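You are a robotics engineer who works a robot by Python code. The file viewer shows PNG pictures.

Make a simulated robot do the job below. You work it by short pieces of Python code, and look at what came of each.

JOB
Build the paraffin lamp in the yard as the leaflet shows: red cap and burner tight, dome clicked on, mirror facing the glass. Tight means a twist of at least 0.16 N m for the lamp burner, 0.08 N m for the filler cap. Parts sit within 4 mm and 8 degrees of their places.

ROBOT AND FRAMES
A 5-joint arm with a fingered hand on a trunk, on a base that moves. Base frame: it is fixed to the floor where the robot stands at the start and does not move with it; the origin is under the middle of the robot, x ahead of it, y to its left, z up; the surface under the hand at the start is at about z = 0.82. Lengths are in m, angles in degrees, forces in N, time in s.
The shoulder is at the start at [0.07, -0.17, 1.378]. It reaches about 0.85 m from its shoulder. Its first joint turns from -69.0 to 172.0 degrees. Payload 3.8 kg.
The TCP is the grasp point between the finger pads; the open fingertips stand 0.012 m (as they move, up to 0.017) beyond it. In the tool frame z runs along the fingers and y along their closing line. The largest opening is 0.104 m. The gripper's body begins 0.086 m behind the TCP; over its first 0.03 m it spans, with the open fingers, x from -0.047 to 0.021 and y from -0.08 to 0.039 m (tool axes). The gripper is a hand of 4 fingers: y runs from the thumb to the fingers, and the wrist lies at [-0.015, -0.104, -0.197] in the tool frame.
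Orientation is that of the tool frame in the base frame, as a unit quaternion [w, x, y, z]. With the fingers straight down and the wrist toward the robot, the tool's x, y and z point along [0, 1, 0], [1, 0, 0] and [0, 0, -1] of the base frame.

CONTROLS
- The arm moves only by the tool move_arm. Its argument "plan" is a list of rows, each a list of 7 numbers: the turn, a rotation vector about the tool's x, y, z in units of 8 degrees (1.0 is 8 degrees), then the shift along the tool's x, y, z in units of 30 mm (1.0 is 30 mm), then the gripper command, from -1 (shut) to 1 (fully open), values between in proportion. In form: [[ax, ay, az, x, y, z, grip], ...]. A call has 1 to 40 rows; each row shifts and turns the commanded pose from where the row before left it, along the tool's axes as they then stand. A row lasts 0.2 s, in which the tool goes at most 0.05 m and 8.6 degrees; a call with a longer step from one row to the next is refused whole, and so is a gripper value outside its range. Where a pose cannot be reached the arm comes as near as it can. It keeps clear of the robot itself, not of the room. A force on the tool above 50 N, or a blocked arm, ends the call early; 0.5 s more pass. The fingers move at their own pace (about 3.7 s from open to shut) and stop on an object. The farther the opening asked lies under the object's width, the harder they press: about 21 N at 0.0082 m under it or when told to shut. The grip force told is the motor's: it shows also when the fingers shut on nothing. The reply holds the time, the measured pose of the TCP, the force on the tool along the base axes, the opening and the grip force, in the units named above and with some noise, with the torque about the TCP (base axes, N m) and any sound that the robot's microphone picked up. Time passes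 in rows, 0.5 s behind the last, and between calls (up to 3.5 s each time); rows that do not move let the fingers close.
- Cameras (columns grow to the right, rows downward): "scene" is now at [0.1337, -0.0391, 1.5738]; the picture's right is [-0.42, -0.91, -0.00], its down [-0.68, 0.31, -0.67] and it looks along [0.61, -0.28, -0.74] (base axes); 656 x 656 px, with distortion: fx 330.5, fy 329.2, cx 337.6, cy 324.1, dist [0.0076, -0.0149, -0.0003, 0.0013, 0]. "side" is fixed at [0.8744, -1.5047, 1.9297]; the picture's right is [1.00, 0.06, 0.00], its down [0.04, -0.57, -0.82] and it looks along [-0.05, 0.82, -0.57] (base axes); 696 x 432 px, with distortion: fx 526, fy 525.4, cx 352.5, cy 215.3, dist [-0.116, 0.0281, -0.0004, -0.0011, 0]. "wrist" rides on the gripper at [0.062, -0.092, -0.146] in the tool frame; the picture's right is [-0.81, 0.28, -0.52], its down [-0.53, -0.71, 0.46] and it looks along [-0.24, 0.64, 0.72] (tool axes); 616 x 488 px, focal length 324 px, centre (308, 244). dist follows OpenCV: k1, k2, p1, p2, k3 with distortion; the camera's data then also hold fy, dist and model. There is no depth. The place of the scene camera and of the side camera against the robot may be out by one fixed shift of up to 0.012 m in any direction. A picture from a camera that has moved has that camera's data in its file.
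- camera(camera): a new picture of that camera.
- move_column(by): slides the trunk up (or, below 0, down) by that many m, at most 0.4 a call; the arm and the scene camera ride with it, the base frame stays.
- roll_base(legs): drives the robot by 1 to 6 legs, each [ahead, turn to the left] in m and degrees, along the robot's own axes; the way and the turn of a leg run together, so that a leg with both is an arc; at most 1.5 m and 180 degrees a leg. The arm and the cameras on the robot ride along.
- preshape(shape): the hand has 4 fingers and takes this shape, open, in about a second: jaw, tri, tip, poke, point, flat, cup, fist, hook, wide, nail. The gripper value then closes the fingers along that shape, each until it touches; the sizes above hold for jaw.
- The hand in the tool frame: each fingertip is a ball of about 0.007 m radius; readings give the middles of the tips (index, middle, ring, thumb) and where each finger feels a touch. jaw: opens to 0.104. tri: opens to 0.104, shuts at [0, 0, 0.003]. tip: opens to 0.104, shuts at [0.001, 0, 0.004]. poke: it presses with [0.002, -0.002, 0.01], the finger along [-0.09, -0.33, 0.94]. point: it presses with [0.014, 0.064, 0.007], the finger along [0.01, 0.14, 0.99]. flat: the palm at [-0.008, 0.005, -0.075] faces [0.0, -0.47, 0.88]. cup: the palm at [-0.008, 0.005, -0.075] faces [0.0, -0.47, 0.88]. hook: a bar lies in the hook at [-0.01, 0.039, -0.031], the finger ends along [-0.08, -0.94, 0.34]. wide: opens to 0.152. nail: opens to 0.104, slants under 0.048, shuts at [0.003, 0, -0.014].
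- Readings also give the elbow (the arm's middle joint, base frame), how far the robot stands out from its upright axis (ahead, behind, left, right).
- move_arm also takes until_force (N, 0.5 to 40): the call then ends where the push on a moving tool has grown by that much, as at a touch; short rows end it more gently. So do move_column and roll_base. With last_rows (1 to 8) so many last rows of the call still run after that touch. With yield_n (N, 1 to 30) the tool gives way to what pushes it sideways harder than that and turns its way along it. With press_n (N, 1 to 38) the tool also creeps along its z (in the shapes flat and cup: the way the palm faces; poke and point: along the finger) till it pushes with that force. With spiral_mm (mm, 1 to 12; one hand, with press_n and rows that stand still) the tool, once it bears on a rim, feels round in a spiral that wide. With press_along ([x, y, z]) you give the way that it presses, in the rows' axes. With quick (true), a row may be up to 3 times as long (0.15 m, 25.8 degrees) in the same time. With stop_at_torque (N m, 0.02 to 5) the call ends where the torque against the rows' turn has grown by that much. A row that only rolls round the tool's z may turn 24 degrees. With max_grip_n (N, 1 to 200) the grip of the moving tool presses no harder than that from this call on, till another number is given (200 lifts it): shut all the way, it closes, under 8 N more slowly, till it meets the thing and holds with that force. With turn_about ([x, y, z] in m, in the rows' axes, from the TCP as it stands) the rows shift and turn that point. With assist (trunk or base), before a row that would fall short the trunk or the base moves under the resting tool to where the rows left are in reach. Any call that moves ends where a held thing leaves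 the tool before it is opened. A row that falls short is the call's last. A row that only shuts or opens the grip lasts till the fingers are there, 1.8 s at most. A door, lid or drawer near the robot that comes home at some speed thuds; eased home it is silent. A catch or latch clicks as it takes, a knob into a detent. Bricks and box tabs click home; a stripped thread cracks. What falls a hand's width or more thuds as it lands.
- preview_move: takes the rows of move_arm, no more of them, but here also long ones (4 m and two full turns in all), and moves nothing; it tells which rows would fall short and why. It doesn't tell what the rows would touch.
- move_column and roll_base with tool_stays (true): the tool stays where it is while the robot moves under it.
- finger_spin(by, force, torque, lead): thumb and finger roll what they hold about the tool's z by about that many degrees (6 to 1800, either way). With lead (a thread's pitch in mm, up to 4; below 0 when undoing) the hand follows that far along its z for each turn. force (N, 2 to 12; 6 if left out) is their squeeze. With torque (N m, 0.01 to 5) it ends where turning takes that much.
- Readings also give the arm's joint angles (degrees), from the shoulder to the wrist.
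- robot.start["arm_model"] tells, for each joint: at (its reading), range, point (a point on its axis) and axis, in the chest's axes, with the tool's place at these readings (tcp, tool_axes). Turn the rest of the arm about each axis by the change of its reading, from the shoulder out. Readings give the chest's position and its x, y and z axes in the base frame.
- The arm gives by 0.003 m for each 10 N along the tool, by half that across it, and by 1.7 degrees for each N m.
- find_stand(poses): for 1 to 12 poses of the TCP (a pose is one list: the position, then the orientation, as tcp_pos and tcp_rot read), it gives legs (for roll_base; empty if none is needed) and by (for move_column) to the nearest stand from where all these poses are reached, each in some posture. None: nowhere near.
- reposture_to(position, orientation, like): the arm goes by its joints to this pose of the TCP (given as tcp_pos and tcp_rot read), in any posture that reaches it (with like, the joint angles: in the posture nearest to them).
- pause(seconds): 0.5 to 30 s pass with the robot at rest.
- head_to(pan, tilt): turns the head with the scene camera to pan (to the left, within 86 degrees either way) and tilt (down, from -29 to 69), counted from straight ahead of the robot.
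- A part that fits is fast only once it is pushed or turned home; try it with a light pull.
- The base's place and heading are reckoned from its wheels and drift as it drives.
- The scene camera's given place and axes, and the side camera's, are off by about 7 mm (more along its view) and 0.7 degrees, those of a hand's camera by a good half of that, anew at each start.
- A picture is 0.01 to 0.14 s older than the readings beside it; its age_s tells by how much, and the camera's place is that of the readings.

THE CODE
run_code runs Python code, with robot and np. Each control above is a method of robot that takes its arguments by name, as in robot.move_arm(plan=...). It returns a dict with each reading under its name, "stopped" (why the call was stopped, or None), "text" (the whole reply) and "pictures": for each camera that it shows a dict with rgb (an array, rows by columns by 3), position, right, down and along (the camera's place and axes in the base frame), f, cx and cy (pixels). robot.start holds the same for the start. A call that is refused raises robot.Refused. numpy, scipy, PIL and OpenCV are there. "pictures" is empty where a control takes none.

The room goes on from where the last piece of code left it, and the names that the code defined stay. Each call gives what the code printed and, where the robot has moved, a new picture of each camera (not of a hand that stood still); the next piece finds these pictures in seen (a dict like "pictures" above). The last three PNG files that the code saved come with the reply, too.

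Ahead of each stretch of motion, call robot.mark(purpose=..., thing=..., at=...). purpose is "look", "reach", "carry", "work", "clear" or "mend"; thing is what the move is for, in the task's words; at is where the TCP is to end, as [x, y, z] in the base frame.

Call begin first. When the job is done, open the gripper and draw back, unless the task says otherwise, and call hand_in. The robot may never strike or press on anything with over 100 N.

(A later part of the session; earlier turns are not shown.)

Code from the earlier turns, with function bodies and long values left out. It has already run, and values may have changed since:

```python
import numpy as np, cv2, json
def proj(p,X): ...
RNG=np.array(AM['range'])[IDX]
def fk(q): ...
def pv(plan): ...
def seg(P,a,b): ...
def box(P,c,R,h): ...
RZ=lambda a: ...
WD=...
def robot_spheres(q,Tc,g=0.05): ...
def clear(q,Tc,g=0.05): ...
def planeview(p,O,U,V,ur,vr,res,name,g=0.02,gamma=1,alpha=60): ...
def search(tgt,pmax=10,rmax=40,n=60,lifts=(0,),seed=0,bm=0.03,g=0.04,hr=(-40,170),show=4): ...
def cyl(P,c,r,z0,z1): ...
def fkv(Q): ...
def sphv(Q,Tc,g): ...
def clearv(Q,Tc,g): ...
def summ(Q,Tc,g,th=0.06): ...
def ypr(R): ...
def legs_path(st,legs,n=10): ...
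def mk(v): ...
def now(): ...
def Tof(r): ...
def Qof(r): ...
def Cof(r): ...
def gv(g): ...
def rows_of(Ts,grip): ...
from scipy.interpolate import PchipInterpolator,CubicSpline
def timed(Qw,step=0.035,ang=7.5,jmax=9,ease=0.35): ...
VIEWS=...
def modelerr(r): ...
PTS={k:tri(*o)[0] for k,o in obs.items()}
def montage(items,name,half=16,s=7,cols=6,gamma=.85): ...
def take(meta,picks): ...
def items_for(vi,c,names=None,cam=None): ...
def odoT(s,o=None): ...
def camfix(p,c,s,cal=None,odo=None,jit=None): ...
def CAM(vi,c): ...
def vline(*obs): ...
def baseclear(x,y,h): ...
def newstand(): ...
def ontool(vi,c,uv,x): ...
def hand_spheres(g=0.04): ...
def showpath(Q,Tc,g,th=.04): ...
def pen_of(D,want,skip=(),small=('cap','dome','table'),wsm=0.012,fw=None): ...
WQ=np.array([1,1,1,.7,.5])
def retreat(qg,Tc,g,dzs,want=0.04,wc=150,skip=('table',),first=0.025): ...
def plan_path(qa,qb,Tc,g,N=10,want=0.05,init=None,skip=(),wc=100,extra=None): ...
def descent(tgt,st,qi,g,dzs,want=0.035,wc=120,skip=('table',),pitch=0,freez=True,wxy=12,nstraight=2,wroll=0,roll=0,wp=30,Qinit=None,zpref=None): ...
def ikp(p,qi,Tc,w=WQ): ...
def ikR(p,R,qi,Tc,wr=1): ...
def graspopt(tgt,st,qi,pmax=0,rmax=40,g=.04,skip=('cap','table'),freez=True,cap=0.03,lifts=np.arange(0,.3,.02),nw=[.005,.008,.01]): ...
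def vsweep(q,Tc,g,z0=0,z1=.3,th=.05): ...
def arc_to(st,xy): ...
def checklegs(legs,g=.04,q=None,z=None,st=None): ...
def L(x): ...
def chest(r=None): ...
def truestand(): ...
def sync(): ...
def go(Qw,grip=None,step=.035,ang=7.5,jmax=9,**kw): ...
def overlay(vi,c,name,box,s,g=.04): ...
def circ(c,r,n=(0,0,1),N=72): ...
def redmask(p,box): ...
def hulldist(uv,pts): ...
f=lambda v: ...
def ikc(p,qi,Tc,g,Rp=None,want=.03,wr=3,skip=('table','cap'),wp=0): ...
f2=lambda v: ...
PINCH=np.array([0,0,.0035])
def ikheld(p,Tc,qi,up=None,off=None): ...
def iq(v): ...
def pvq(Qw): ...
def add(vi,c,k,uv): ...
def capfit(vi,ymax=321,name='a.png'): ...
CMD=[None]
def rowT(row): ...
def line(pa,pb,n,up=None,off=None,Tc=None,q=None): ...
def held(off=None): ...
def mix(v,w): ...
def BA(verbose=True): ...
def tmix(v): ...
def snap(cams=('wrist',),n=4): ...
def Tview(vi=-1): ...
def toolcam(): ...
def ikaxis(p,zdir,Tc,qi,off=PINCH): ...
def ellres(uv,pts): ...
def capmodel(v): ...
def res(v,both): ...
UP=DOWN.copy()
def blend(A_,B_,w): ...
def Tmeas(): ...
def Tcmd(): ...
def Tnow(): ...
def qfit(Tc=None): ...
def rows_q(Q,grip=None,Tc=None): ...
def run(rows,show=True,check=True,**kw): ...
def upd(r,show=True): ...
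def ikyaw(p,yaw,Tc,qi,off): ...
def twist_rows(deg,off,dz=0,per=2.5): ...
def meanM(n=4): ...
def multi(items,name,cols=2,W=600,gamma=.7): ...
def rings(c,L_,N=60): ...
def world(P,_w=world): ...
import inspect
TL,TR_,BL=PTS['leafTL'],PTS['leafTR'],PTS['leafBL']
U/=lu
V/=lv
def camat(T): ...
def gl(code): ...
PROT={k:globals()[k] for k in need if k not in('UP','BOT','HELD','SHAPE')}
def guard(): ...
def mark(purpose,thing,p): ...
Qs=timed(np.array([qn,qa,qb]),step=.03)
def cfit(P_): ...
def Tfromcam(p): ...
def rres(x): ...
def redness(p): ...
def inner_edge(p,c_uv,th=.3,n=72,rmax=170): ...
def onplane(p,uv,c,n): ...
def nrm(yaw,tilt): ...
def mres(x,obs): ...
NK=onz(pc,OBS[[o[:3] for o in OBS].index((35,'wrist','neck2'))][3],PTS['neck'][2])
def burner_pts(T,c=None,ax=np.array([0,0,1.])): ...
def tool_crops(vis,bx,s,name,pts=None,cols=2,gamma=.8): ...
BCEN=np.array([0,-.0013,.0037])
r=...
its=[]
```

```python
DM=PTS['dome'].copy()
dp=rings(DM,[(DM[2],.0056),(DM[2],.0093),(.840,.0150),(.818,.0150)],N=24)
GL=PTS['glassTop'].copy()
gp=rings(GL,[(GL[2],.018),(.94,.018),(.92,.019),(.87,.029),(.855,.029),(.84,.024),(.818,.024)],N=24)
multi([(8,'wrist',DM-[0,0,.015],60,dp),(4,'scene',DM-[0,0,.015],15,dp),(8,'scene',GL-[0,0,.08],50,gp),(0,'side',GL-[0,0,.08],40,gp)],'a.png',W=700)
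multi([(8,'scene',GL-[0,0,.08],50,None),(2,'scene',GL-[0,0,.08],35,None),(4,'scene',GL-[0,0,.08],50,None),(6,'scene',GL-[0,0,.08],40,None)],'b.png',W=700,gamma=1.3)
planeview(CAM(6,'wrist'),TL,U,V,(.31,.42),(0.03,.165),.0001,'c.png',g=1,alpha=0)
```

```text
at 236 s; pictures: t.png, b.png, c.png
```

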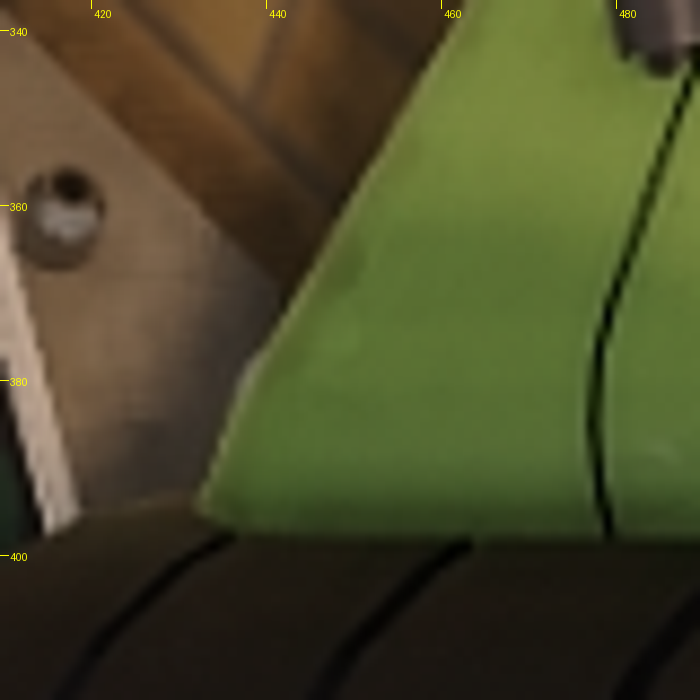

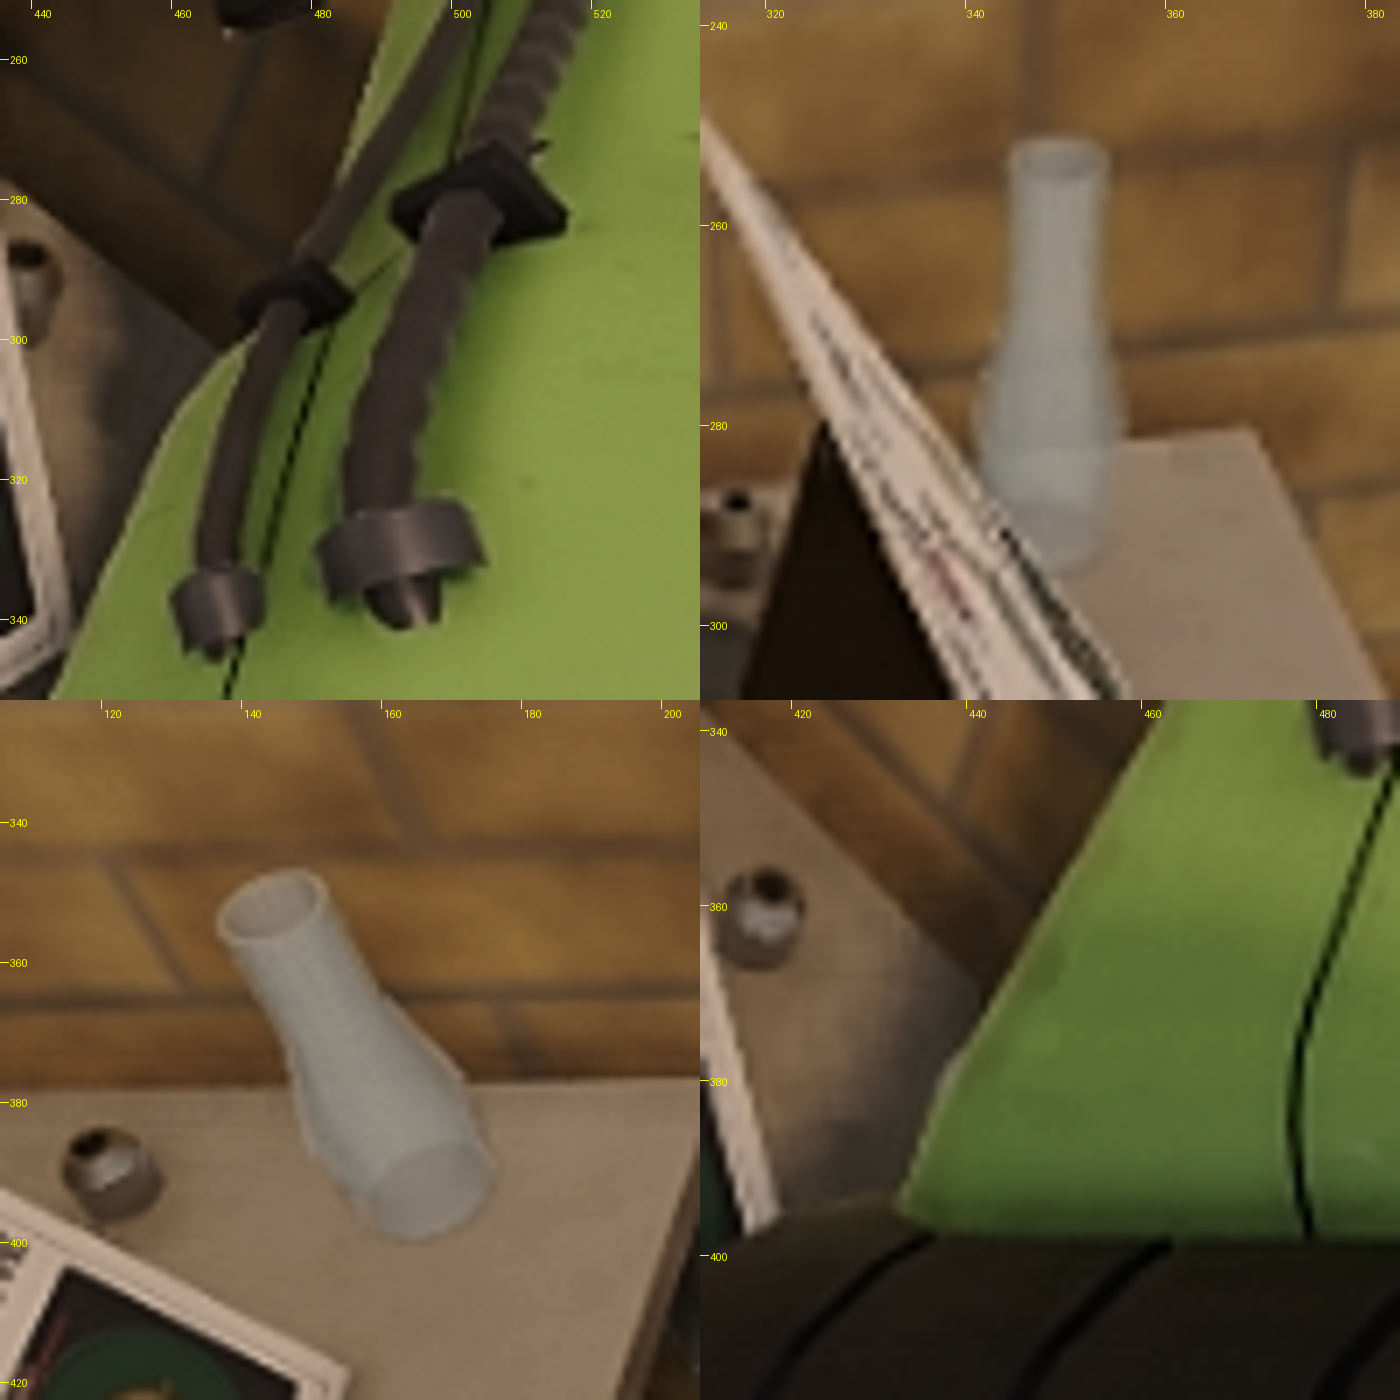

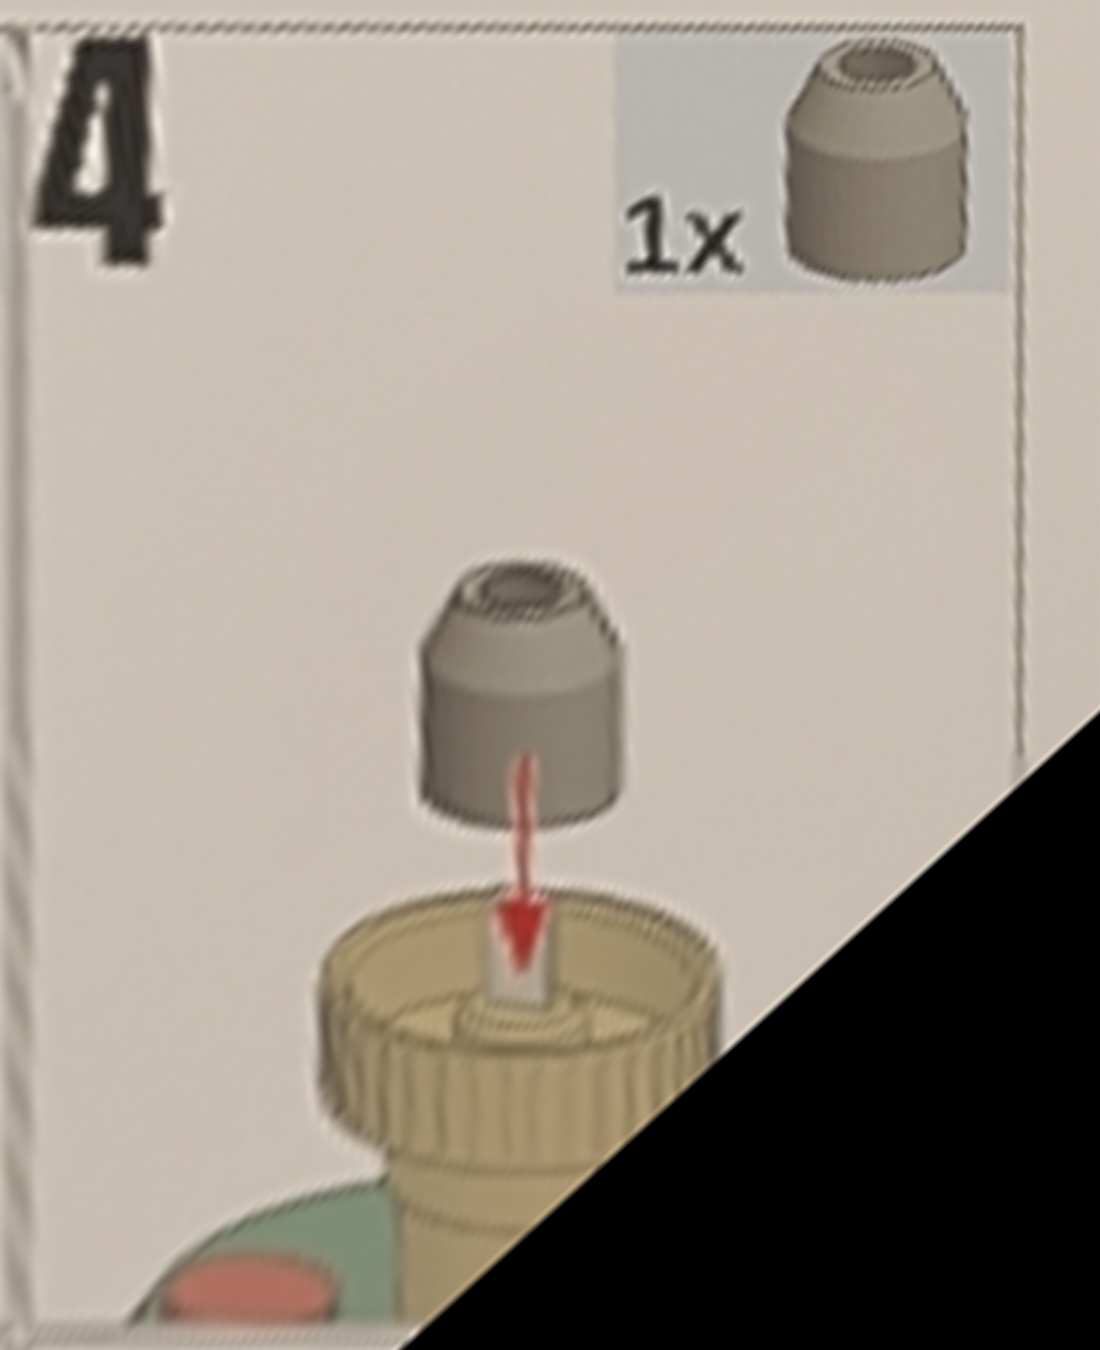

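```python
guard()
exec(inspect.getsource(multi).replace('/tmp/t.png','/tmp/t.bmp')); PROT['multi']=multi
sync(); WD['tr']=.029; WD['ztop']=.952; HELD=[]; print(WD)
st=truestand(); print(st)
DT=np.r_[DM[:2],WD['zt']+.0155+.0035]
import time; t_=time.time()
for h_ in (85,95,100,105,110,115,120,125):
    for pm in (0,6,12):
        c_,q_,C_,e_=graspopt(DT,np.r_[st[:2],h_,1.17],[-50,98,58,48,35],pmax=pm,rmax=25,g=.046,cap=.04,lifts=np.arange(0,.32,.03))
        print(h_,pm,'clr %.3f'%c_,q_.round(),'z %.3f'%C_[2,3],ypr(C_@fk(q_)),'%.0e'%e_,{k:(v[0],v[2]) for k,v in vsweep(q_,C_,.046,0,.3,.035).items()},baseclear(st[0],st[1],h_).round(3))
print(time.time()-t_)
```

```text
{'BL': array([ 0.6325, -0.3499,  0.8238]), 'BR': array([ 1.053 , -0.3435,  0.8246]), 'TR': array([ 1.0497, -0.1921,  1.086 ]), 'glass': array([ 1.1389, -0.3457]), 'dome': array([ 1.1451, -0.2249]), 'corner': array([ 1.2315, -0.086 ,  0.    ]), 'tank': array([ 0.5116, -0.3142]), 'burner': None, 'mirror': array([ 0.479, -0.146,  0.954]), 'cap': None, 'zt': 0.818083348454448, 'tr': 0.029, 'ztop': 0.952}
[  0.5565  -0.6933 139.3061   1.4781]
85 0 clr -0.007 [-44. 114.  72.  35.  67.] z 1.095 [131.8  -0.  -19.6] 1e-11 {'leaf': (0.032, 5), 'ewall': (-0.007, 0), 'glass': (-0.007, 1), 'dome': (0.009, 22), 'table': (0.008, 22)} [0.066 0.094 0.082]
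85 6 clr 0.009 [-55. 121.  70.  24. 116.] z 1.138 [91.3 -4.  -0.3] 2e-05 {'ewall': (0.009, 0), 'glass': (0.009, 1), 'dome': (0.009, 22), 'table': (0.006, 8)} [0.066 0.094 0.082]
85 12 clr 0.009 [-56. 121.  69.  24. 120.] z 1.141 [87.4 -4.3  1.5] 1e-07 {'ewall': (0.009, 0), 'glass': (0.009, 1), 'dome': (0.009, 22), 'table': (0.006, 8)} [0.066 0.094 0.082]
95 0 clr -0.007 [-48.  97.  66.  33.  57.] z 1.192 [131.8  -0.  -19.6] 6e-09 {'leaf': (0.032, 5), 'ewall': (-0.007, 0), 'glass': (-0.007, 1), 'dome': (0.009, 22), 'table': (0.008, 22)} [0.066 0.094 0.073]
95 6 clr -0.005 [-50.  99.  65.  35.  44.] z 1.193 [144.6  -5.4 -25. ] 3e-12 {'leaf': (0.024, 5), 'ewall': (-0.005, 0), 'glass': (-0.005, 1), 'dome': (0.009, 22), 'table': (0.005, 8)} [0.066 0.094 0.073]
95 12 clr -0.005 [-55. 104.  63.  40.  35.] z 1.191 [156.7 -12.  -25. ] 1e-12 {'leaf': (0.022, 5), 'ewall': (-0.005, 0), 'glass': (-0.005, 23), 'dome': (0.009, 8), 'table': (0.002, 8)} [0.066 0.094 0.073]
100 0 clr -0.007 [-49.  90.  61.  34.  53.] z 1.227 [131.8  -0.  -19.6] 2e-12 {'leaf': (0.032, 5), 'ewall': (-0.007, 0), 'glass': (-0.007, 1), 'dome': (0.009, 22), 'table': (0.008, 22)} [0.066 0.094 0.069]
100 6 clr -0.005 [-51.  92.  61.  37.  40.] z 1.225 [144.6  -5.4 -25. ] 3e-12 {'leaf': (0.024, 5), 'ewall': (-0.005, 0), 'glass': (-0.005, 1), 'dome': (0.009, 22), 'table': (0.005, 8)} [0.066 0.094 0.069]
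100 12 clr -0.005 [-56.  97.  59.  41.  32.] z 1.220 [156.7 -12.  -25. ] 3e-09 {'leaf': (0.022, 5), 'ewall': (-0.005, 0), 'glass': (-0.005, 23), 'dome': (0.009, 8), 'table': (0.002, 8)} [0.066 0.094 0.069]
105 0 clr -0.007 [-49.  83.  55.  36.  50.] z 1.255 [131.8  -0.  -19.6] 9e-08 {'leaf': (0.032, 5), 'ewall': (-0.007, 0), 'glass': (-0.007, 1), 'dome': (0.009, 22), 'table': (0.008, 22)} [0.066 0.094 0.066]
105 6 clr -0.005 [-52.  85.  56.  39.  37.] z 1.252 [144.6  -5.4 -25. ] 6e-10 {'leaf': (0.024, 5), 'ewall': (-0.005, 0), 'glass': (-0.005, 1), 'dome': (0.009, 22), 'table': (0.005, 8)} [0.066 0.094 0.066]
105 12 clr 0.009 [-59.  91.  62.  18.  93.] z 1.266 [97.6 -5.1 -7.5] 1e-07 {'ewall': (0.025, 0), 'glass': (0.009, 1), 'dome': (0.009, 22), 'table': (0.005, 8)} [0.066 0.094 0.066]
110 0 clr 0.002 [-52.  79.  51.  30.  85.] z 1.279 [100.5  -0.   -3.3] 2e-09 {'ewall': (0.002, 0), 'glass': (0.002, 1), 'dome': (0.009, 22), 'table': (0.008, 22)} [0.066 0.094 0.066]
110 6 clr -0.005 [-51.  79.  50.  42.  35.] z 1.274 [144.6  -5.4 -25. ] 7e-09 {'leaf': (0.024, 5), 'ewall': (-0.005, 0), 'glass': (-0.005, 1), 'dome': (0.009, 22), 'table': (0.005, 8)} [0.066 0.094 0.066]
110 12 clr 0.009 [-61.  86.  57.  18. 116.] z 1.282 [76.4 -6.1  2.6] 3e-08 {'leaf': (0.028, 23), 'ewall': (0.02, 15), 'glass': (0.009, 1), 'dome': (0.009, 22), 'table': (0.005, 8)} [0.066 0.094 0.066]
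115 0 clr -0.064 [-57.  91.   5. 103.  58.] z 1.050 [151.8  -0.   -4.4] 3e-11 {'ewall': (-0.064, 0), 'glass': (0.002, 36), 'dome': (0.009, 22), 'table': (0.008, 22)} [0.066 0.094 0.068]
115 6 clr -0.051 [-63.  94.   5. 103.  61.] z 1.048 [152.   -6.   -0.4] 2e-07 {'ewall': (-0.051, 0), 'glass': (0.013, 36), 'dome': (0.009, 22), 'table': (0.005, 8)} [0.066 0.094 0.068]
115 12 clr -0.051 [-63.  94.   5. 102.  66.] z 1.048 [147.1  -6.5   1.7] 7e-09 {'ewall': (-0.051, 0), 'glass': (0.013, 36), 'dome': (0.009, 22), 'table': (0.005, 8)} [0.066 0.094 0.068]
120 0 clr 0.002 [-49.  68.  36.  39.  81.] z 1.309 [100.5  -0.   -3.3] 6e-09 {'ewall': (0.002, 0), 'glass': (0.002, 1), 'dome': (0.009, 22), 'table': (0.008, 22)} [0.066 0.094 0.071]
120 6 clr 0.009 [-58.  72.  46.  24. 105.] z 1.314 [81.2 -5.5 -0.4] 2e-09 {'leaf': (0.031, 23), 'ewall': (0.025, 0), 'glass': (0.009, 1), 'dome': (0.009, 22), 'table': (0.005, 8)} [0.066 0.094 0.071]
120 12 clr 0.009 [-55.  71.  41.  33. 100.] z 1.304 [87.  -4.4  1.7] 1e-05 {'ewall': (0.009, 0), 'glass': (0.009, 1), 'dome': (0.009, 22), 'table': (0.006, 8)} [0.066 0.094 0.071]
125 0 clr -0.007 [-44.  62.  20.  58.  43.] z 1.306 [131.8  -0.  -19.6] 2e-08 {'leaf': (0.032, 5), 'ewall': (-0.007, 0), 'glass': (-0.007, 1), 'dome': (0.009, 22), 'table': (0.008, 22)} [0.066 0.094 0.077]
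125 6 clr -0.005 [-48.  63.  23.  58.  31.] z 1.303 [144.6  -5.4 -25. ] 2e-09 {'leaf': (0.024, 5), 'ewall': (-0.005, 0), 'glass': (-0.005, 1), 'dome': (0.009, 22), 'table': (0.005, 8)} [0.066 0.094 0.077]
125 12 clr 0.009 [-54.  66.  32.  38.  98.] z 1.311 [87.4 -4.3  1.5] 1e-05 {'ewall': (0.009, 0), 'glass': (0.009, 1), 'dome': (0.009, 22), 'table': (0.006, 8)} [0.066 0.094 0.077]
10.160293817520142
at 236 s; pictures: none, as the robot has not moved
```

```python
DG={}
for h_ in (100,110,115,120,125,130):
    for pm in (6,9,12,16):
        c_,q_,C_,e_=graspopt(DT,np.r_[st[:2],h_,1.29],[-58,78,50,20,100],pmax=pm,rmax=15,g=.046,cap=.04,skip=('cap','table','dome'),lifts=np.arange(0,.32,.03))
        DG[h_,pm]=(q_,C_)
        print(h_,pm,'clr %.3f'%c_,q_.round(),'z %.3f'%C_[2,3],ypr(C_@fk(q_)),'%.0e'%e_,{k:(v[0],v[2]) for k,v in vsweep(q_,C_,.046,0,.3,.04).items()})
```

```text
100 6 clr 0.014 [-60. 100.  63.  23.  99.] z 1.235 [97.9 -6.  -4.3] 9e-08 {'ewall': (0.014, 0), 'glass': (0.014, 1), 'dome': (0.009, 22), 'table': (0.005, 8)}
100 9 clr 0.021 [-63. 102.  63.  22.  99.] z 1.239 [99.8 -9.  -6.4] 7e-12 {'ewall': (0.021, 0), 'glass': (0.021, 1), 'dome': (0.009, 22), 'table': (0.003, 8)}
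100 12 clr 0.023 [-63. 103.  63.  24.  87.] z 1.238 [110.2 -10.6 -10.2] 3e-07 {'ewall': (0.023, 0), 'glass': (0.023, 1), 'dome': (0.009, 8), 'table': (0.002, 8)}
100 16 clr 0.023 [-63. 103.  63.  24.  87.] z 1.238 [110.2 -10.6 -10.2] 3e-07 {'ewall': (0.023, 0), 'glass': (0.023, 1), 'dome': (0.009, 8), 'table': (0.002, 8)}
110 6 clr 0.014 [-59.  85.  55.  26.  93.] z 1.275 [97.9 -6.  -4.3] 2e-08 {'ewall': (0.014, 0), 'glass': (0.014, 1), 'dome': (0.009, 22), 'table': (0.005, 8)}
110 9 clr 0.021 [-63.  88.  56.  24.  96.] z 1.275 [97.8 -9.  -5.7] 3e-11 {'ewall': (0.021, 0), 'glass': (0.021, 1), 'dome': (0.009, 22), 'table': (0.003, 8)}
110 12 clr 0.023 [-63.  89.  56.  26.  82.] z 1.275 [110.2 -10.7 -10.2] 4e-12 {'ewall': (0.023, 0), 'glass': (0.023, 1), 'dome': (0.009, 8), 'table': (0.002, 8)}
110 16 clr 0.023 [-63.  89.  56.  26.  82.] z 1.275 [110.2 -10.7 -10.2] 4e-12 {'ewall': (0.023, 0), 'glass': (0.023, 1), 'dome': (0.009, 8), 'table': (0.002, 8)}
115 6 clr 0.014 [-59.  79.  49.  29.  91.] z 1.291 [97.9 -6.  -4.3] 2e-08 {'ewall': (0.014, 0), 'glass': (0.014, 1), 'dome': (0.009, 22), 'table': (0.005, 8)}
115 9 clr 0.021 [-63.  82.  51.  26.  97.] z 1.289 [95.2 -9.  -4.8] 1e-08 {'ewall': (0.021, 0), 'glass': (0.021, 1), 'dome': (0.009, 22), 'table': (0.003, 8)}
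115 12 clr 0.024 [-63.  83.  51.  28.  80.] z 1.289 [110.3 -11.1 -10.3] 6e-12 {'ewall': (0.024, 0), 'glass': (0.024, 1), 'dome': (0.009, 8), 'table': (0.002, 8)}
115 16 clr 0.024 [-63.  83.  51.  28.  80.] z 1.289 [110.3 -11.1 -10.3] 6e-12 {'ewall': (0.024, 0), 'glass': (0.024, 1), 'dome': (0.009, 8), 'table': (0.002, 8)}
120 6 clr 0.018 [-62.  74.  58.   2.  98.] z 1.332 [ 83.3  -6.  -15. ] 1e-12 {'leaf': (0.018, 23), 'glass': (0.018, 1), 'dome': (0.009, 22), 'table': (0.005, 8)}
120 9 clr 0.021 [-62.  76.  45.  29.  95.] z 1.299 [95.2 -9.  -4.7] 2e-07 {'ewall': (0.021, 0), 'glass': (0.021, 1), 'dome': (0.009, 22), 'table': (0.003, 8)}
120 12 clr 0.026 [-63.  77.  46.  31.  79.] z 1.299 [110.3 -11.8 -10.5] 6e-13 {'ewall': (0.026, 0), 'glass': (0.026, 1), 'dome': (0.009, 8), 'table': (0.002, 8)}
120 16 clr 0.026 [-63.  77.  46.  31.  79.] z 1.299 [110.3 -11.8 -10.5] 6e-13 {'ewall': (0.026, 0), 'glass': (0.026, 1), 'dome': (0.009, 8), 'table': (0.002, 8)}
125 6 clr 0.018 [-59.  67.  51.   6.  95.] z 1.347 [ 83.3  -6.  -15. ] 8e-12 {'leaf': (0.018, 23), 'glass': (0.018, 1), 'dome': (0.009, 22), 'table': (0.005, 8)}
125 9 clr 0.022 [-63.  70.  51.  11.  93.] z 1.336 [ 88.7  -9.  -15. ] 1e-10 {'leaf': (0.022, 23), 'glass': (0.022, 1), 'dome': (0.009, 22), 'table': (0.003, 8)}
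125 12 clr 0.027 [-63.  71.  41.  33.  83.] z 1.305 [105.5 -12.   -9.2] 4e-12 {'ewall': (0.027, 0), 'glass': (0.027, 1), 'dome': (0.009, 8), 'table': (0.002, 8)}
125 16 clr 0.028 [-63.  72.  41.  34.  78.] z 1.305 [110.4 -12.7 -10.7] 4e-07 {'leaf': (0.04, 5), 'ewall': (0.028, 0), 'glass': (0.028, 1), 'dome': (0.008, 8), 'table': (0.001, 8)}
130 6 clr 0.014 [-54.  62.  25.  44.  87.] z 1.310 [97.9 -6.  -4.3] 8e-10 {'ewall': (0.014, 0), 'glass': (0.014, 1), 'dome': (0.009, 22), 'table': (0.005, 8)}
130 9 clr 0.021 [-59.  64.  30.  39.  92.] z 1.308 [95.2 -9.  -4.8] 3e-09 {'ewall': (0.021, 0), 'glass': (0.021, 1), 'dome': (0.009, 22), 'table': (0.003, 8)}
130 12 clr 0.028 [-63.  66.  34.  36.  91.] z 1.305 [ 98.3 -12.   -7.3] 1e-12 {'leaf': (0.036, 23), 'ewall': (0.028, 0), 'glass': (0.028, 1), 'dome': (0.009, 8), 'table': (0.002, 8)}
130 16 clr 0.030 [-63.  67.  34.  38.  77.] z 1.306 [110.5 -13.7 -11. ] 3e-13 {'leaf': (0.039, 5), 'ewall': (0.03, 0), 'glass': (0.03, 1), 'dome': (0.008, 8), 'table': (0.001, 8)}
at 236 s; pictures: none, as the robot has not moved
```

```python
for h_ in (135,st[2]):
    for pm in (6,9,12,16):
        c_,q_,C_,e_=graspopt(DT,np.r_[st[:2],h_,1.31],[-55,55,25,35,90],pmax=pm,rmax=15,g=.046,cap=.04,skip=('cap','table','dome'),lifts=np.arange(0,.19,.02))
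        DG[round(h_),pm]=(q_,C_)
        print(h_,pm,'clr %.3f'%c_,q_.round(),'z %.3f'%C_[2,3],ypr(C_@fk(q_)),'%.0e'%e_,{k:(v[0],v[2]) for k,v in vsweep(q_,C_,.046,0,.18,.04).items()})
Tc=chest()
for key in [(130,9),(139,6),(139,9),(139,12)]:
    q_,C_=DG[key]; T_=C_@fk(q_); up_=T_[2,:3].copy()
    for z_ in (1.0,.955):
        qp_=ikheld(np.r_[NK[:2],z_],Tc,np.array([-45,25,125,-50,25.]),up_,PINCH); print(key,z_,qp_.round(),ypr(Tc@fk(qp_)))
```

```text
135 6 clr 0.018 [-53.  55.  32.  17.  90.] z 1.368 [ 83.3  -6.  -15. ] 1e-07 {'leaf': (0.018, 23), 'glass': (0.018, 1), 'dome': (0.009, 22), 'table': (0.005, 8)}
135 9 clr 0.021 [-57.  59.  20.  46.  91.] z 1.301 [95.2 -9.  -4.8] 8e-09 {'ewall': (0.021, 0), 'glass': (0.021, 1), 'dome': (0.009, 22), 'table': (0.003, 8)}
135 12 clr 0.029 [-63.  62.  27.  40.  97.] z 1.300 [ 91.9 -12.   -5.4] 1e-09 {'leaf': (0.029, 23), 'ewall': (0.029, 0), 'glass': (0.029, 1), 'dome': (0.008, 8), 'table': (0.002, 8)}
135 16 clr 0.032 [-63.  62.  28.  42.  77.] z 1.302 [110.6 -14.7 -11.2] 1e-08 {'leaf': (0.038, 5), 'ewall': (0.032, 0), 'glass': (0.032, 1), 'dome': (0.008, 8), 'table': (0.0, 8)}
139.3061191650368 6 clr 0.018 [-51.  51.  22.  24.  90.] z 1.367 [ 83.3  -6.  -15. ] 2e-10 {'leaf': (0.018, 23), 'glass': (0.018, 1), 'dome': (0.009, 22), 'table': (0.005, 8)}
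139.3061191650368 9 clr 0.022 [-56.  54.  25.  26.  89.] z 1.351 [ 88.7  -9.  -15. ] 3e-10 {'leaf': (0.022, 23), 'glass': (0.022, 1), 'dome': (0.009, 22), 'table': (0.003, 8)}
139.3061191650368 12 clr 0.029 [-61.  58.  18.  47.  97.] z 1.289 [ 91.9 -12.   -5.4] 3e-07 {'leaf': (0.029, 23), 'ewall': (0.029, 0), 'glass': (0.029, 1), 'dome': (0.008, 8), 'table': (0.002, 8)}
139.3061191650368 16 clr 0.035 [-63.  58.  21.  47.  77.] z 1.292 [110.7 -15.6 -11.4] 1e-08 {'leaf': (0.037, 5), 'ewall': (0.035, 0), 'glass': (0.035, 1), 'dome': (0.008, 8), 'table': (-0.0, 8)}
(130, 9) 1.0 [-30.  22. 133. -80.  33.] [119.4  -9.   -4.8]
(130, 9) 0.955 [-31.  20. 124. -69.  27.] [123.9  -9.   -4.8]
(139, 6) 1.0 [-34.  21. 134. -68.   5.] [145.5  -6.  -15. ]
(139, 6) 0.955 [-34.  18. 125. -58.   0.] [148.  -6. -15.]
(139, 9) 1.0 [-32.  20. 134. -74.   4.] [143.8  -9.  -15. ]
(139, 9) 0.955 [-32.  17. 125. -64.  -1.] [146.9  -9.  -15. ]
(139, 12) 1.0 [-27.  21. 132. -86.  34.] [115.3 -12.   -5.4]
(139, 12) 0.955 [-28.  19. 124. -75.  28.] [120.8 -12.   -5.4]
at 236 s; pictures: none, as the robot has not moved
```

```python
for pm in (0,2,3,4,5):
    for rm in (10,15,20,25,32):
        c_,q_,C_,e_=graspopt(DT+[0,0,.002],np.r_[st[:3],1.37],[-51,51,22,24,90],pmax=pm,rmax=rm,g=.046,cap=.04,skip=('cap','table','dome'),lifts=np.arange(0,.12,.02))
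        DG[139,pm,rm]=(q_,C_)
        print(pm,rm,'clr %.3f'%c_,q_.round(),'z %.3f'%C_[2,3],ypr(C_@fk(q_)),'%.0e'%e_,{k:(v[0],v[2]) for k,v in vsweep(q_,C_,.046,0,.11,.04).items()})
print(hand_spheres(.046).round(3))
```

```text
0 10 clr 0.009 [-40.  48.  11.  24.  97.] z 1.387 [ 69.6   0.  -10. ] 9e-14 {'leaf': (0.009, 23), 'ewall': (0.035, 17), 'glass': (0.009, 1), 'dome': (0.009, 22), 'table': (0.01, 22)}
0 15 clr 0.011 [-36.  47.   6.  25.  86.] z 1.393 [ 75.2  -0.  -15. ] 6e-10 {'leaf': (0.011, 23), 'glass': (0.011, 1), 'dome': (0.009, 22), 'table': (0.01, 22)}
0 20 clr 0.012 [-35.  47.   5.  25.  85.] z 1.394 [ 75.9  -0.  -15.6] 2e-08 {'leaf': (0.012, 23), 'glass': (0.012, 1), 'dome': (0.009, 22), 'table': (0.01, 22)}
0 25 clr 0.012 [-35.  47.   5.  25.  85.] z 1.394 [ 75.9  -0.  -15.6] 2e-08 {'leaf': (0.012, 23), 'glass': (0.012, 1), 'dome': (0.009, 22), 'table': (0.01, 22)}
0 32 clr 0.012 [-35.  47.   5.  25.  85.] z 1.394 [ 75.9  -0.  -15.6] 2e-08 {'leaf': (0.012, 23), 'glass': (0.012, 1), 'dome': (0.009, 22), 'table': (0.01, 22)}
2 10 clr 0.011 [-46.  50.  16.  24.  99.] z 1.378 [ 72.1  -2.  -10. ] 4e-10 {'leaf': (0.011, 23), 'ewall': (0.035, 17), 'glass': (0.011, 1), 'dome': (0.009, 22), 'table': (0.009, 8)}
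2 15 clr 0.013 [-42.  49.  13.  23.  88.] z 1.389 [ 77.4  -2.  -15. ] 3e-10 {'leaf': (0.013, 23), 'glass': (0.013, 1), 'dome': (0.009, 22), 'table': (0.009, 8)}
2 20 clr 0.016 [-35.  47.   6.  25.  77.] z 1.397 [ 82.1  -2.  -20. ] 9e-13 {'leaf': (0.016, 23), 'glass': (0.016, 1), 'dome': (0.009, 22), 'table': (0.009, 8)}
2 25 clr 0.016 [-35.  47.   6.  25.  76.] z 1.398 [ 82.3  -2.  -20.2] 2e-11 {'leaf': (0.016, 1), 'glass': (0.016, 1), 'dome': (0.009, 22), 'table': (0.009, 8)}
2 32 clr 0.016 [-35.  47.   6.  25.  76.] z 1.398 [ 82.3  -2.  -20.2] 2e-11 {'leaf': (0.016, 1), 'glass': (0.016, 1), 'dome': (0.009, 22), 'table': (0.009, 8)}
3 10 clr 0.012 [-48.  50.  19.  24.  99.] z 1.373 [ 73.6  -3.  -10. ] 1e-10 {'leaf': (0.012, 23), 'ewall': (0.035, 17), 'glass': (0.012, 1), 'dome': (0.009, 22), 'table': (0.008, 8)}
3 15 clr 0.014 [-44.  49.  16.  23.  89.] z 1.385 [ 78.7  -3.  -15. ] 1e-12 {'leaf': (0.014, 23), 'glass': (0.014, 1), 'dome': (0.009, 22), 'table': (0.009, 8)}
3 20 clr 0.017 [-38.  48.  10.  23.  78.] z 1.396 [ 83.2  -3.  -20. ] 6e-08 {'leaf': (0.017, 23), 'glass': (0.017, 1), 'dome': (0.009, 22), 'table': (0.009, 8)}
3 25 clr 0.017 [-38.  48.  10.  23.  77.] z 1.396 [ 83.3  -3.  -20.1] 9e-08 {'leaf': (0.017, 23), 'glass': (0.017, 1), 'dome': (0.009, 22), 'table': (0.009, 8)}
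3 32 clr 0.017 [-38.  48.  10.  23.  77.] z 1.396 [ 83.3  -3.  -20.1] 9e-08 {'leaf': (0.017, 23), 'glass': (0.017, 1), 'dome': (0.009, 22), 'table': (0.009, 8)}
4 10 clr 0.013 [-50.  51.  20.  25.  99.] z 1.367 [ 75.1  -4.  -10. ] 8e-08 {'leaf': (0.013, 23), 'ewall': (0.035, 17), 'glass': (0.013, 1), 'dome': (0.009, 22), 'table': (0.008, 8)}
4 15 clr 0.016 [-47.  50.  19.  23.  90.] z 1.380 [ 80.1  -4.  -15. ] 1e-13 {'leaf': (0.016, 23), 'glass': (0.016, 1), 'dome': (0.009, 22), 'table': (0.008, 8)}
4 20 clr 0.018 [-41.  48.  14.  22.  79.] z 1.394 [ 84.3  -4.  -20. ] 3e-12 {'leaf': (0.018, 23), 'glass': (0.018, 1), 'dome': (0.009, 22), 'table': (0.008, 8)}
4 25 clr 0.018 [-41.  48.  14.  22.  79.] z 1.394 [ 84.3  -4.  -20. ] 1e-11 {'leaf': (0.018, 1), 'glass': (0.018, 1), 'dome': (0.009, 22), 'table': (0.008, 8)}
4 32 clr 0.018 [-41.  48.  14.  22.  79.] z 1.394 [ 84.3  -4.  -20. ] 1e-11 {'leaf': (0.018, 1), 'glass': (0.018, 1), 'dome': (0.009, 22), 'table': (0.008, 8)}
5 10 clr 0.015 [-52.  52.  21.  26.  99.] z 1.361 [ 76.9  -5.  -10. ] 6e-11 {'leaf': (0.015, 23), 'ewall': (0.036, 17), 'glass': (0.015, 1), 'dome': (0.009, 22), 'table': (0.007, 8)}
5 15 clr 0.017 [-49.  51.  21.  23.  90.] z 1.375 [ 81.5  -5.  -15. ] 1e-10 {'leaf': (0.017, 23), 'glass': (0.017, 1), 'dome': (0.009, 22), 'table': (0.007, 8)}
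5 20 clr 0.019 [-44.  49.  17.  21.  80.] z 1.390 [ 85.4  -5.  -19.9] 7e-08 {'leaf': (0.019, 23), 'glass': (0.019, 1), 'dome': (0.009, 22), 'table': (0.008, 8)}
5 25 clr 0.019 [-44.  49.  17.  21.  80.] z 1.390 [ 85.4  -5.  -19.9] 7e-08 {'leaf': (0.019, 23), 'glass': (0.019, 1), 'dome': (0.009, 22), 'table': (0.008, 8)}
5 32 clr 0.019 [-44.  49.  17.  21.  80.] z 1.390 [ 85.4  -5.  -19.9] 7e-08 {'leaf': (0.019, 23), 'glass': (0.019, 1), 'dome': (0.009, 22), 'table': (0.008, 8)}
[[-0.015 -0.104 -0.197  0.048]
 [-0.015 -0.068 -0.149  0.039]
 [-0.013 -0.04  -0.122  0.03 ]
 [-0.013 -0.012 -0.108  0.03 ]
 [ 0.008  0.008 -0.098  0.017]
 [ 0.012  0.03  -0.087  0.012]
 [ 0.008  0.041 -0.038  0.009]
 [ 0.004  0.037 -0.012  0.008]
 [ 0.     0.031  0.004  0.007]
 [-0.012  0.008 -0.098  0.017]
 [-0.012  0.03  -0.087  0.012]
 [-0.012  0.02  -0.06   0.011]
 [-0.012  0.018 -0.042  0.011]
 [-0.012 -0.005 -0.048  0.009]
 [-0.031  0.008 -0.098  0.017]
 [-0.036  0.03  -0.087  0.012]
 [-0.036  0.02  -0.06   0.011]
 [-0.036  0.018 -0.042  0.011]
 [-0.036 -0.005 -0.048  0.009]
 [ 0.    -0.03  -0.083  0.016]
 [ 0.    -0.041 -0.05   0.011]
 [ 0.    -0.039 -0.019  0.009]
 [ 0.    -0.032  0.002  0.009]
 [ 0.066 -0.101 -0.16   0.021]]
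at 236 s; pictures: none, as the robot has not moved
```

```python
guard()
DT=np.r_[DM[:2],WD['zt']+.0163]
c_,q_,C_,e_=graspopt(DT+[0,0,.0035],np.r_[st[:3],1.37],[-51,51,22,24,90],pmax=4.5,rmax=16,g=.046,cap=.04,skip=('cap','table','dome'),lifts=np.arange(0,.12,.02))
DUP=(C_@fk(q_))[2,:3].copy(); DZ=st[3]-C_[2,3]; DCEN=np.array([0,-.001,.0035])
Tc=chest(); qd=ikheld(DT+[0,0,DZ],Tc,q_,DUP,DCEN); print(c_,qd,DZ,DUP)
qn=qfit(); pn=held(BCEN)
q1=ikheld(pn+[0,0,.03],Tc,qn,UP,BCEN)
showpath([qn,q1],Tc,.072)
N_=14
init=np.linspace(q1,qd,N_+1); init[:,0]+=15*np.sin(np.linspace(0,np.pi,N_+1))
Qp,cost=plan_path(q1,qd,Tc,.06,N=N_,want=.045,wc=150,init=init); print(cost)
showpath(Qp,Tc,.05,.06)
```

```text
0.016268495189540294 [-47.8183  50.3317  20.9905  20.6055  89.3305] 0.09910501065197574 [-0.2756 -0.0785 -0.9581]
[-39.  24. 120. -44.  43.] [ 0.511 -0.315  0.943] [120.    0.4   7.4] {'tank': (0.007, 8)}
[-38.  25. 127. -53.  33.] [ 0.511 -0.315  0.973] [127.8   0.    0. ] {'tank': (0.015, 8)}
1640.4081463602179
[-38.  25. 127. -53.  33.] [ 0.511 -0.315  0.973] [127.8   0.    0. ] {'tank': (0.01, 8)}
[-33.  35. 122. -49.  32.] [ 0.506 -0.233  0.992] [135.4   6.4  -8.4] {'tank': (0.038, 22), 'mirror': (0.053, 8)}
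[-34.  37. 116. -43.  31.] [ 0.527 -0.221  0.966] [136.7   5.5 -10.1] {'leaf': (0.059, 2), 'tank': (0.043, 22), 'mirror': (0.042, 8)}
[-34.  35. 113. -39.  29.] [ 0.54  -0.224  0.945] [137.9   4.3 -10.9] {'leaf': (0.046, 2), 'tank': (0.041, 22), 'mirror': (0.045, 17)}
[-34.  34. 110. -38.  22.] [ 0.545 -0.223  0.93 ] [141.    2.9 -14. ] {'leaf': (0.041, 2), 'tank': (0.034, 22), 'mirror': (0.042, 17)}
[-31.  31. 105. -38.  19.] [ 0.555 -0.22   0.906] [139.5   0.3 -15. ] {'leaf': (0.028, 1), 'tank': (0.028, 22), 'mirror': (0.04, 15)}
[-28.  28.  97. -40.  27.] [ 0.566 -0.218  0.872] [128.7  -2.4 -10.9] {'leaf': (0.01, 1), 'table': (0.042, 8), 'tank': (0.026, 21), 'mirror': (0.034, 15)}
[-24.  27.  90. -40.  47.] [ 0.569 -0.208  0.849] [109.   -3.5  -1.4] {'leaf': (-0.006, 1), 'table': (0.018, 8), 'tank': (0.022, 20), 'mirror': (0.025, 5)}
[-24.  31.  91. -34.  70.] [ 0.551 -0.173  0.876] [95.5  0.3 13.1] {'leaf': (-0.014, 1), 'table': (0.047, 22), 'tank': (0.038, 21), 'mirror': (0.016, 5)}
[-33.  54.  98. -10.  67.] [ 0.526 -0.117  0.999] [127.4  18.7  10.3] {'leaf': (-0.004, 1), 'nwall': (0.024, 15), 'mirror': (0.015, 22)}
[-48.  71.  85.  22.  58.] [ 0.63  -0.129  0.993] [158.7  12.4   1.4] {'leaf': (0.023, 1), 'prop': (0.037, 20), 'nwall': (0.026, 15)}
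[-56.  61.  43.  25.  73.] [ 1.019 -0.142  0.95 ] [116.8  -9.8 -12.2] {'leaf': (-0.017, 1), 'prop': (0.032, 19), 'nwall': (0.009, 15)}
[-50.  53.  25.  12.  80.] [ 1.167 -0.204  0.955] [ 86.4  -6.3 -27.5] {'leaf': (0.043, 1), 'ewall': (0.034, 17)}
[-48.  51.  24.  12.  83.] [ 1.159 -0.219  0.937] [ 82.4  -5.2 -24.3] {'leaf': (0.042, 2), 'ewall': (0.037, 17), 'glass': (0.06, 21)}
[-48.  50.  21.  21.  89.] [ 1.144 -0.224  0.937] [ 80.6  -4.5 -16. ] {'leaf': (0.046, 3), 'ewall': (0.043, 17), 'glass': (0.055, 21)}
at 236 s; pictures: none, as the robot has not moved
```

```python
def cart_init(qa,qb,wps,Tc,g,N):
    P_=np.r_[[(Tc@fk(qa))[:3,3]],wps,[(Tc@fk(qb))[:3,3]]]; s_=np.r_[0,np.cumsum(np.linalg.norm(np.diff(P_,axis=0),axis=1))]
    F_=PchipInterpolator(s_/s_[-1],P_); out=[qa]
    for t in np.linspace(0,1,N+1)[1:-1]: out.append(ikc(F_(t),np.clip((qa*(1-t)+qb*t+out[-1])/2,RNG[:,0]+1,RNG[:,1]-1),Tc,g))
    return np.array(out+[qb])
init=cart_init(q1,qd,[(.53,-.32,1.01),(.6,-.34,1.04),(.75,-.35,1.07),(.9,-.34,1.09),(1.05,-.3,1.09),(1.13,-.25,1.06),(1.145,-.225,1.0)],Tc,.05,N_)
Qp,cost=plan_path(q1,qd,Tc,.06,N=N_,want=.045,wc=150,init=init); print(cost)
showpath(Qp,Tc,.05,.06)
Qs=timed(np.r_[[qn],Qp]); print(len(Qs),summ(Qs,Tc,.05,.06)); print(pv(rows_q(Qs)))
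```

```text
250.87672326627617
[-38.  25. 127. -53.  33.] [ 0.511 -0.315  0.973] [127.8   0.    0. ] {'tank': (0.01, 8)}
[-44.  37. 136. -58.  36.] [ 0.535 -0.312  1.02 ] [135.5  -0.1  -5.9] {'tank': (0.056, 8)}
[-48.  45. 140. -65.  40.] [ 0.572 -0.317  1.032] [136.1  -5.9 -11.1] {}
[-50.  47. 142. -77.  43.] [ 0.622 -0.322  1.034] [129.  -13.7 -17.6] {'leaf': (0.051, 8)}
[-50.  47. 142. -92.  44.] [ 0.678 -0.327  1.039] [118.5 -21.  -26.9] {'leaf': (0.049, 8)}
[ -50.   47.  139. -104.   40.] [ 0.737 -0.329  1.046] [108.2 -27.9 -37.3] {'leaf': (0.051, 7), 'prop': (0.051, 7)}
[ -52.   48.  133. -110.   34.] [ 0.8   -0.333  1.052] [ 98.8 -35.4 -44.6] {'leaf': (0.053, 6), 'prop': (0.053, 6)}
[ -55.   49.  124. -113.   26.] [ 0.865 -0.338  1.06 ] [ 87.9 -43.3 -45.3] {'leaf': (0.052, 15), 'prop': (0.056, 6)}
[ -57.   49.  114. -113.   14.] [ 0.931 -0.34   1.072] [ 71.6 -52.  -37.1] {'leaf': (0.047, 15), 'prop': (0.052, 15)}
[ -60.   50.  103. -109.   -5.] [ 0.995 -0.336  1.087] [ 42.5 -61.1 -18.1] {'leaf': (0.046, 15), 'prop': (0.044, 15)}
[ -62.   51.   92. -101.  -30.] [ 1.06  -0.317  1.097] [ -4.  -60.8   8.3] {'leaf': (0.052, 15), 'prop': (0.053, 15)}
[-64.  51.  81. -88. -50.] [ 1.118 -0.291  1.095] [-27.8 -51.1  29.1] {'leaf': (0.054, 15)}
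[-63.  52.  69. -67. -43.] [ 1.166 -0.263  1.065] [-24.  -63.6  19.7] {'leaf': (0.032, 14), 'ewall': (0.032, 8), 'glass': (0.029, 5)}
[-60.  51.  51. -25.   9.] [ 1.196 -0.26   0.976] [111.8 -58.2 -29.7] {'leaf': (0.017, 3), 'ewall': (0.007, 22), 'glass': (0.043, 19)}
[-48.  50.  21.  21.  89.] [ 1.144 -0.224  0.937] [ 80.6  -4.5 -16. ] {'leaf': (0.046, 3), 'ewall': (0.043, 17), 'glass': (0.055, 21)}
52 {'leaf': (0.017, 37, 3), 'prop': (0.044, 21, 15), 'ewall': (0.006, 39, 22), 'glass': (0.018, 32, 5), 'tank': (-0.005, 2, 8)}
Traceback (most recent call last):
  File "code121", line 9, in <module>
    Qs=timed(np.r_[[qn],Qp]); print(len(Qs),summ(Qs,Tc,.05,.06)); print(pv(rows_q(Qs)))
                                                                        ~~^^^^^^^^^^^^
  File "code8", line 3, in pv
    r=robot.preview_move(plan=plan); return r['text'].split('\nfingertips')[0]
Refused: the rows must be a list of 1 to 40 entries
at 236 s; pictures: none, as the robot has not moved
```

```python
from scipy.spatial import cKDTree
from scipy.sparse import coo_matrix
from scipy.sparse.csgraph import dijkstra
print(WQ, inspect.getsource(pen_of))
def minclear(Q,Tc,g,skip=()):
    out=[]
    for i in range(0,len(Q),4000):
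        D,T=clearv(Q[i:i+4000],Tc,g); out.append(np.min([v.min(1) for k,v in D.items() if k not in skip],0))
    return np.concatenate(out)
# retreat from the dome hover, upward, then west over the leaflet
qq=qd; Rr=[qq]
for w_ in [(1.145,-.222,.97),(1.145,-.218,1.0),(1.145,-.215,1.04),(1.14,-.215,1.08),(1.12,-.215,1.12),(1.06,-.22,1.15),(.98,-.23,1.16),(.9,-.24,1.16),(.8,-.25,1.16),(.7,-.26,1.15),(.6,-.28,1.1),(.54,-.3,1.04)]:
    qq=ikc(np.array(w_),qq,Tc,.05,want=.045); Rr.append(qq)
showpath(Rr,Tc,.05,.06)
```

```text
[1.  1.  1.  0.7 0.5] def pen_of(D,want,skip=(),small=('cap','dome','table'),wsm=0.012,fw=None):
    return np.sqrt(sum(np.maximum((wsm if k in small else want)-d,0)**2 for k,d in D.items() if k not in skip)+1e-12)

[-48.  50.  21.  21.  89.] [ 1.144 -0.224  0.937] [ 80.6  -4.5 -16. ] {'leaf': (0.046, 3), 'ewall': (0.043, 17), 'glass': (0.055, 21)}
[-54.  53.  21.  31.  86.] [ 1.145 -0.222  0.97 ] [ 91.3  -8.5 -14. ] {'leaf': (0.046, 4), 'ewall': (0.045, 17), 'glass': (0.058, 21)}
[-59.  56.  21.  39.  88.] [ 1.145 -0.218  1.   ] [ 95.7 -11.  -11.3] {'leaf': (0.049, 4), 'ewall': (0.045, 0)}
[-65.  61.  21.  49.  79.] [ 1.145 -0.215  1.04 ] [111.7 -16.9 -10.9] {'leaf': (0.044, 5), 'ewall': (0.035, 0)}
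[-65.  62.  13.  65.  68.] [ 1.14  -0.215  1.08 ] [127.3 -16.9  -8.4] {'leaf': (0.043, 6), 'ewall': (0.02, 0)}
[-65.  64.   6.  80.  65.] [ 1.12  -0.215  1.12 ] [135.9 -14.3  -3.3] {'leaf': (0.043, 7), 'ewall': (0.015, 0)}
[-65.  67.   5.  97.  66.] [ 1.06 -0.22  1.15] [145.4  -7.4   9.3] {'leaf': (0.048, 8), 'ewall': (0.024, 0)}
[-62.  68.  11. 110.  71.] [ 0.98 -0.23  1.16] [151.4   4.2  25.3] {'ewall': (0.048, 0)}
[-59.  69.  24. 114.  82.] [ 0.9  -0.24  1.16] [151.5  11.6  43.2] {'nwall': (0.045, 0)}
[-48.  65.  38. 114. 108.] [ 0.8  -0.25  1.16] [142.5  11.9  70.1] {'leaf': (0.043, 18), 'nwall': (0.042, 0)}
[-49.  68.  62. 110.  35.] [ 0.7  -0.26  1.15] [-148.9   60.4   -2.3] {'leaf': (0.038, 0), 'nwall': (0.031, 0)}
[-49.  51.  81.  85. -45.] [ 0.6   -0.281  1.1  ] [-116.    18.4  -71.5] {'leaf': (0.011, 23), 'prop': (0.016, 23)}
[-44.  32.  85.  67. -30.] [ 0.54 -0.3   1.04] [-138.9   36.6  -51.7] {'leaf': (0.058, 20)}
at 236 s; pictures: none, as the robot has not moved
```

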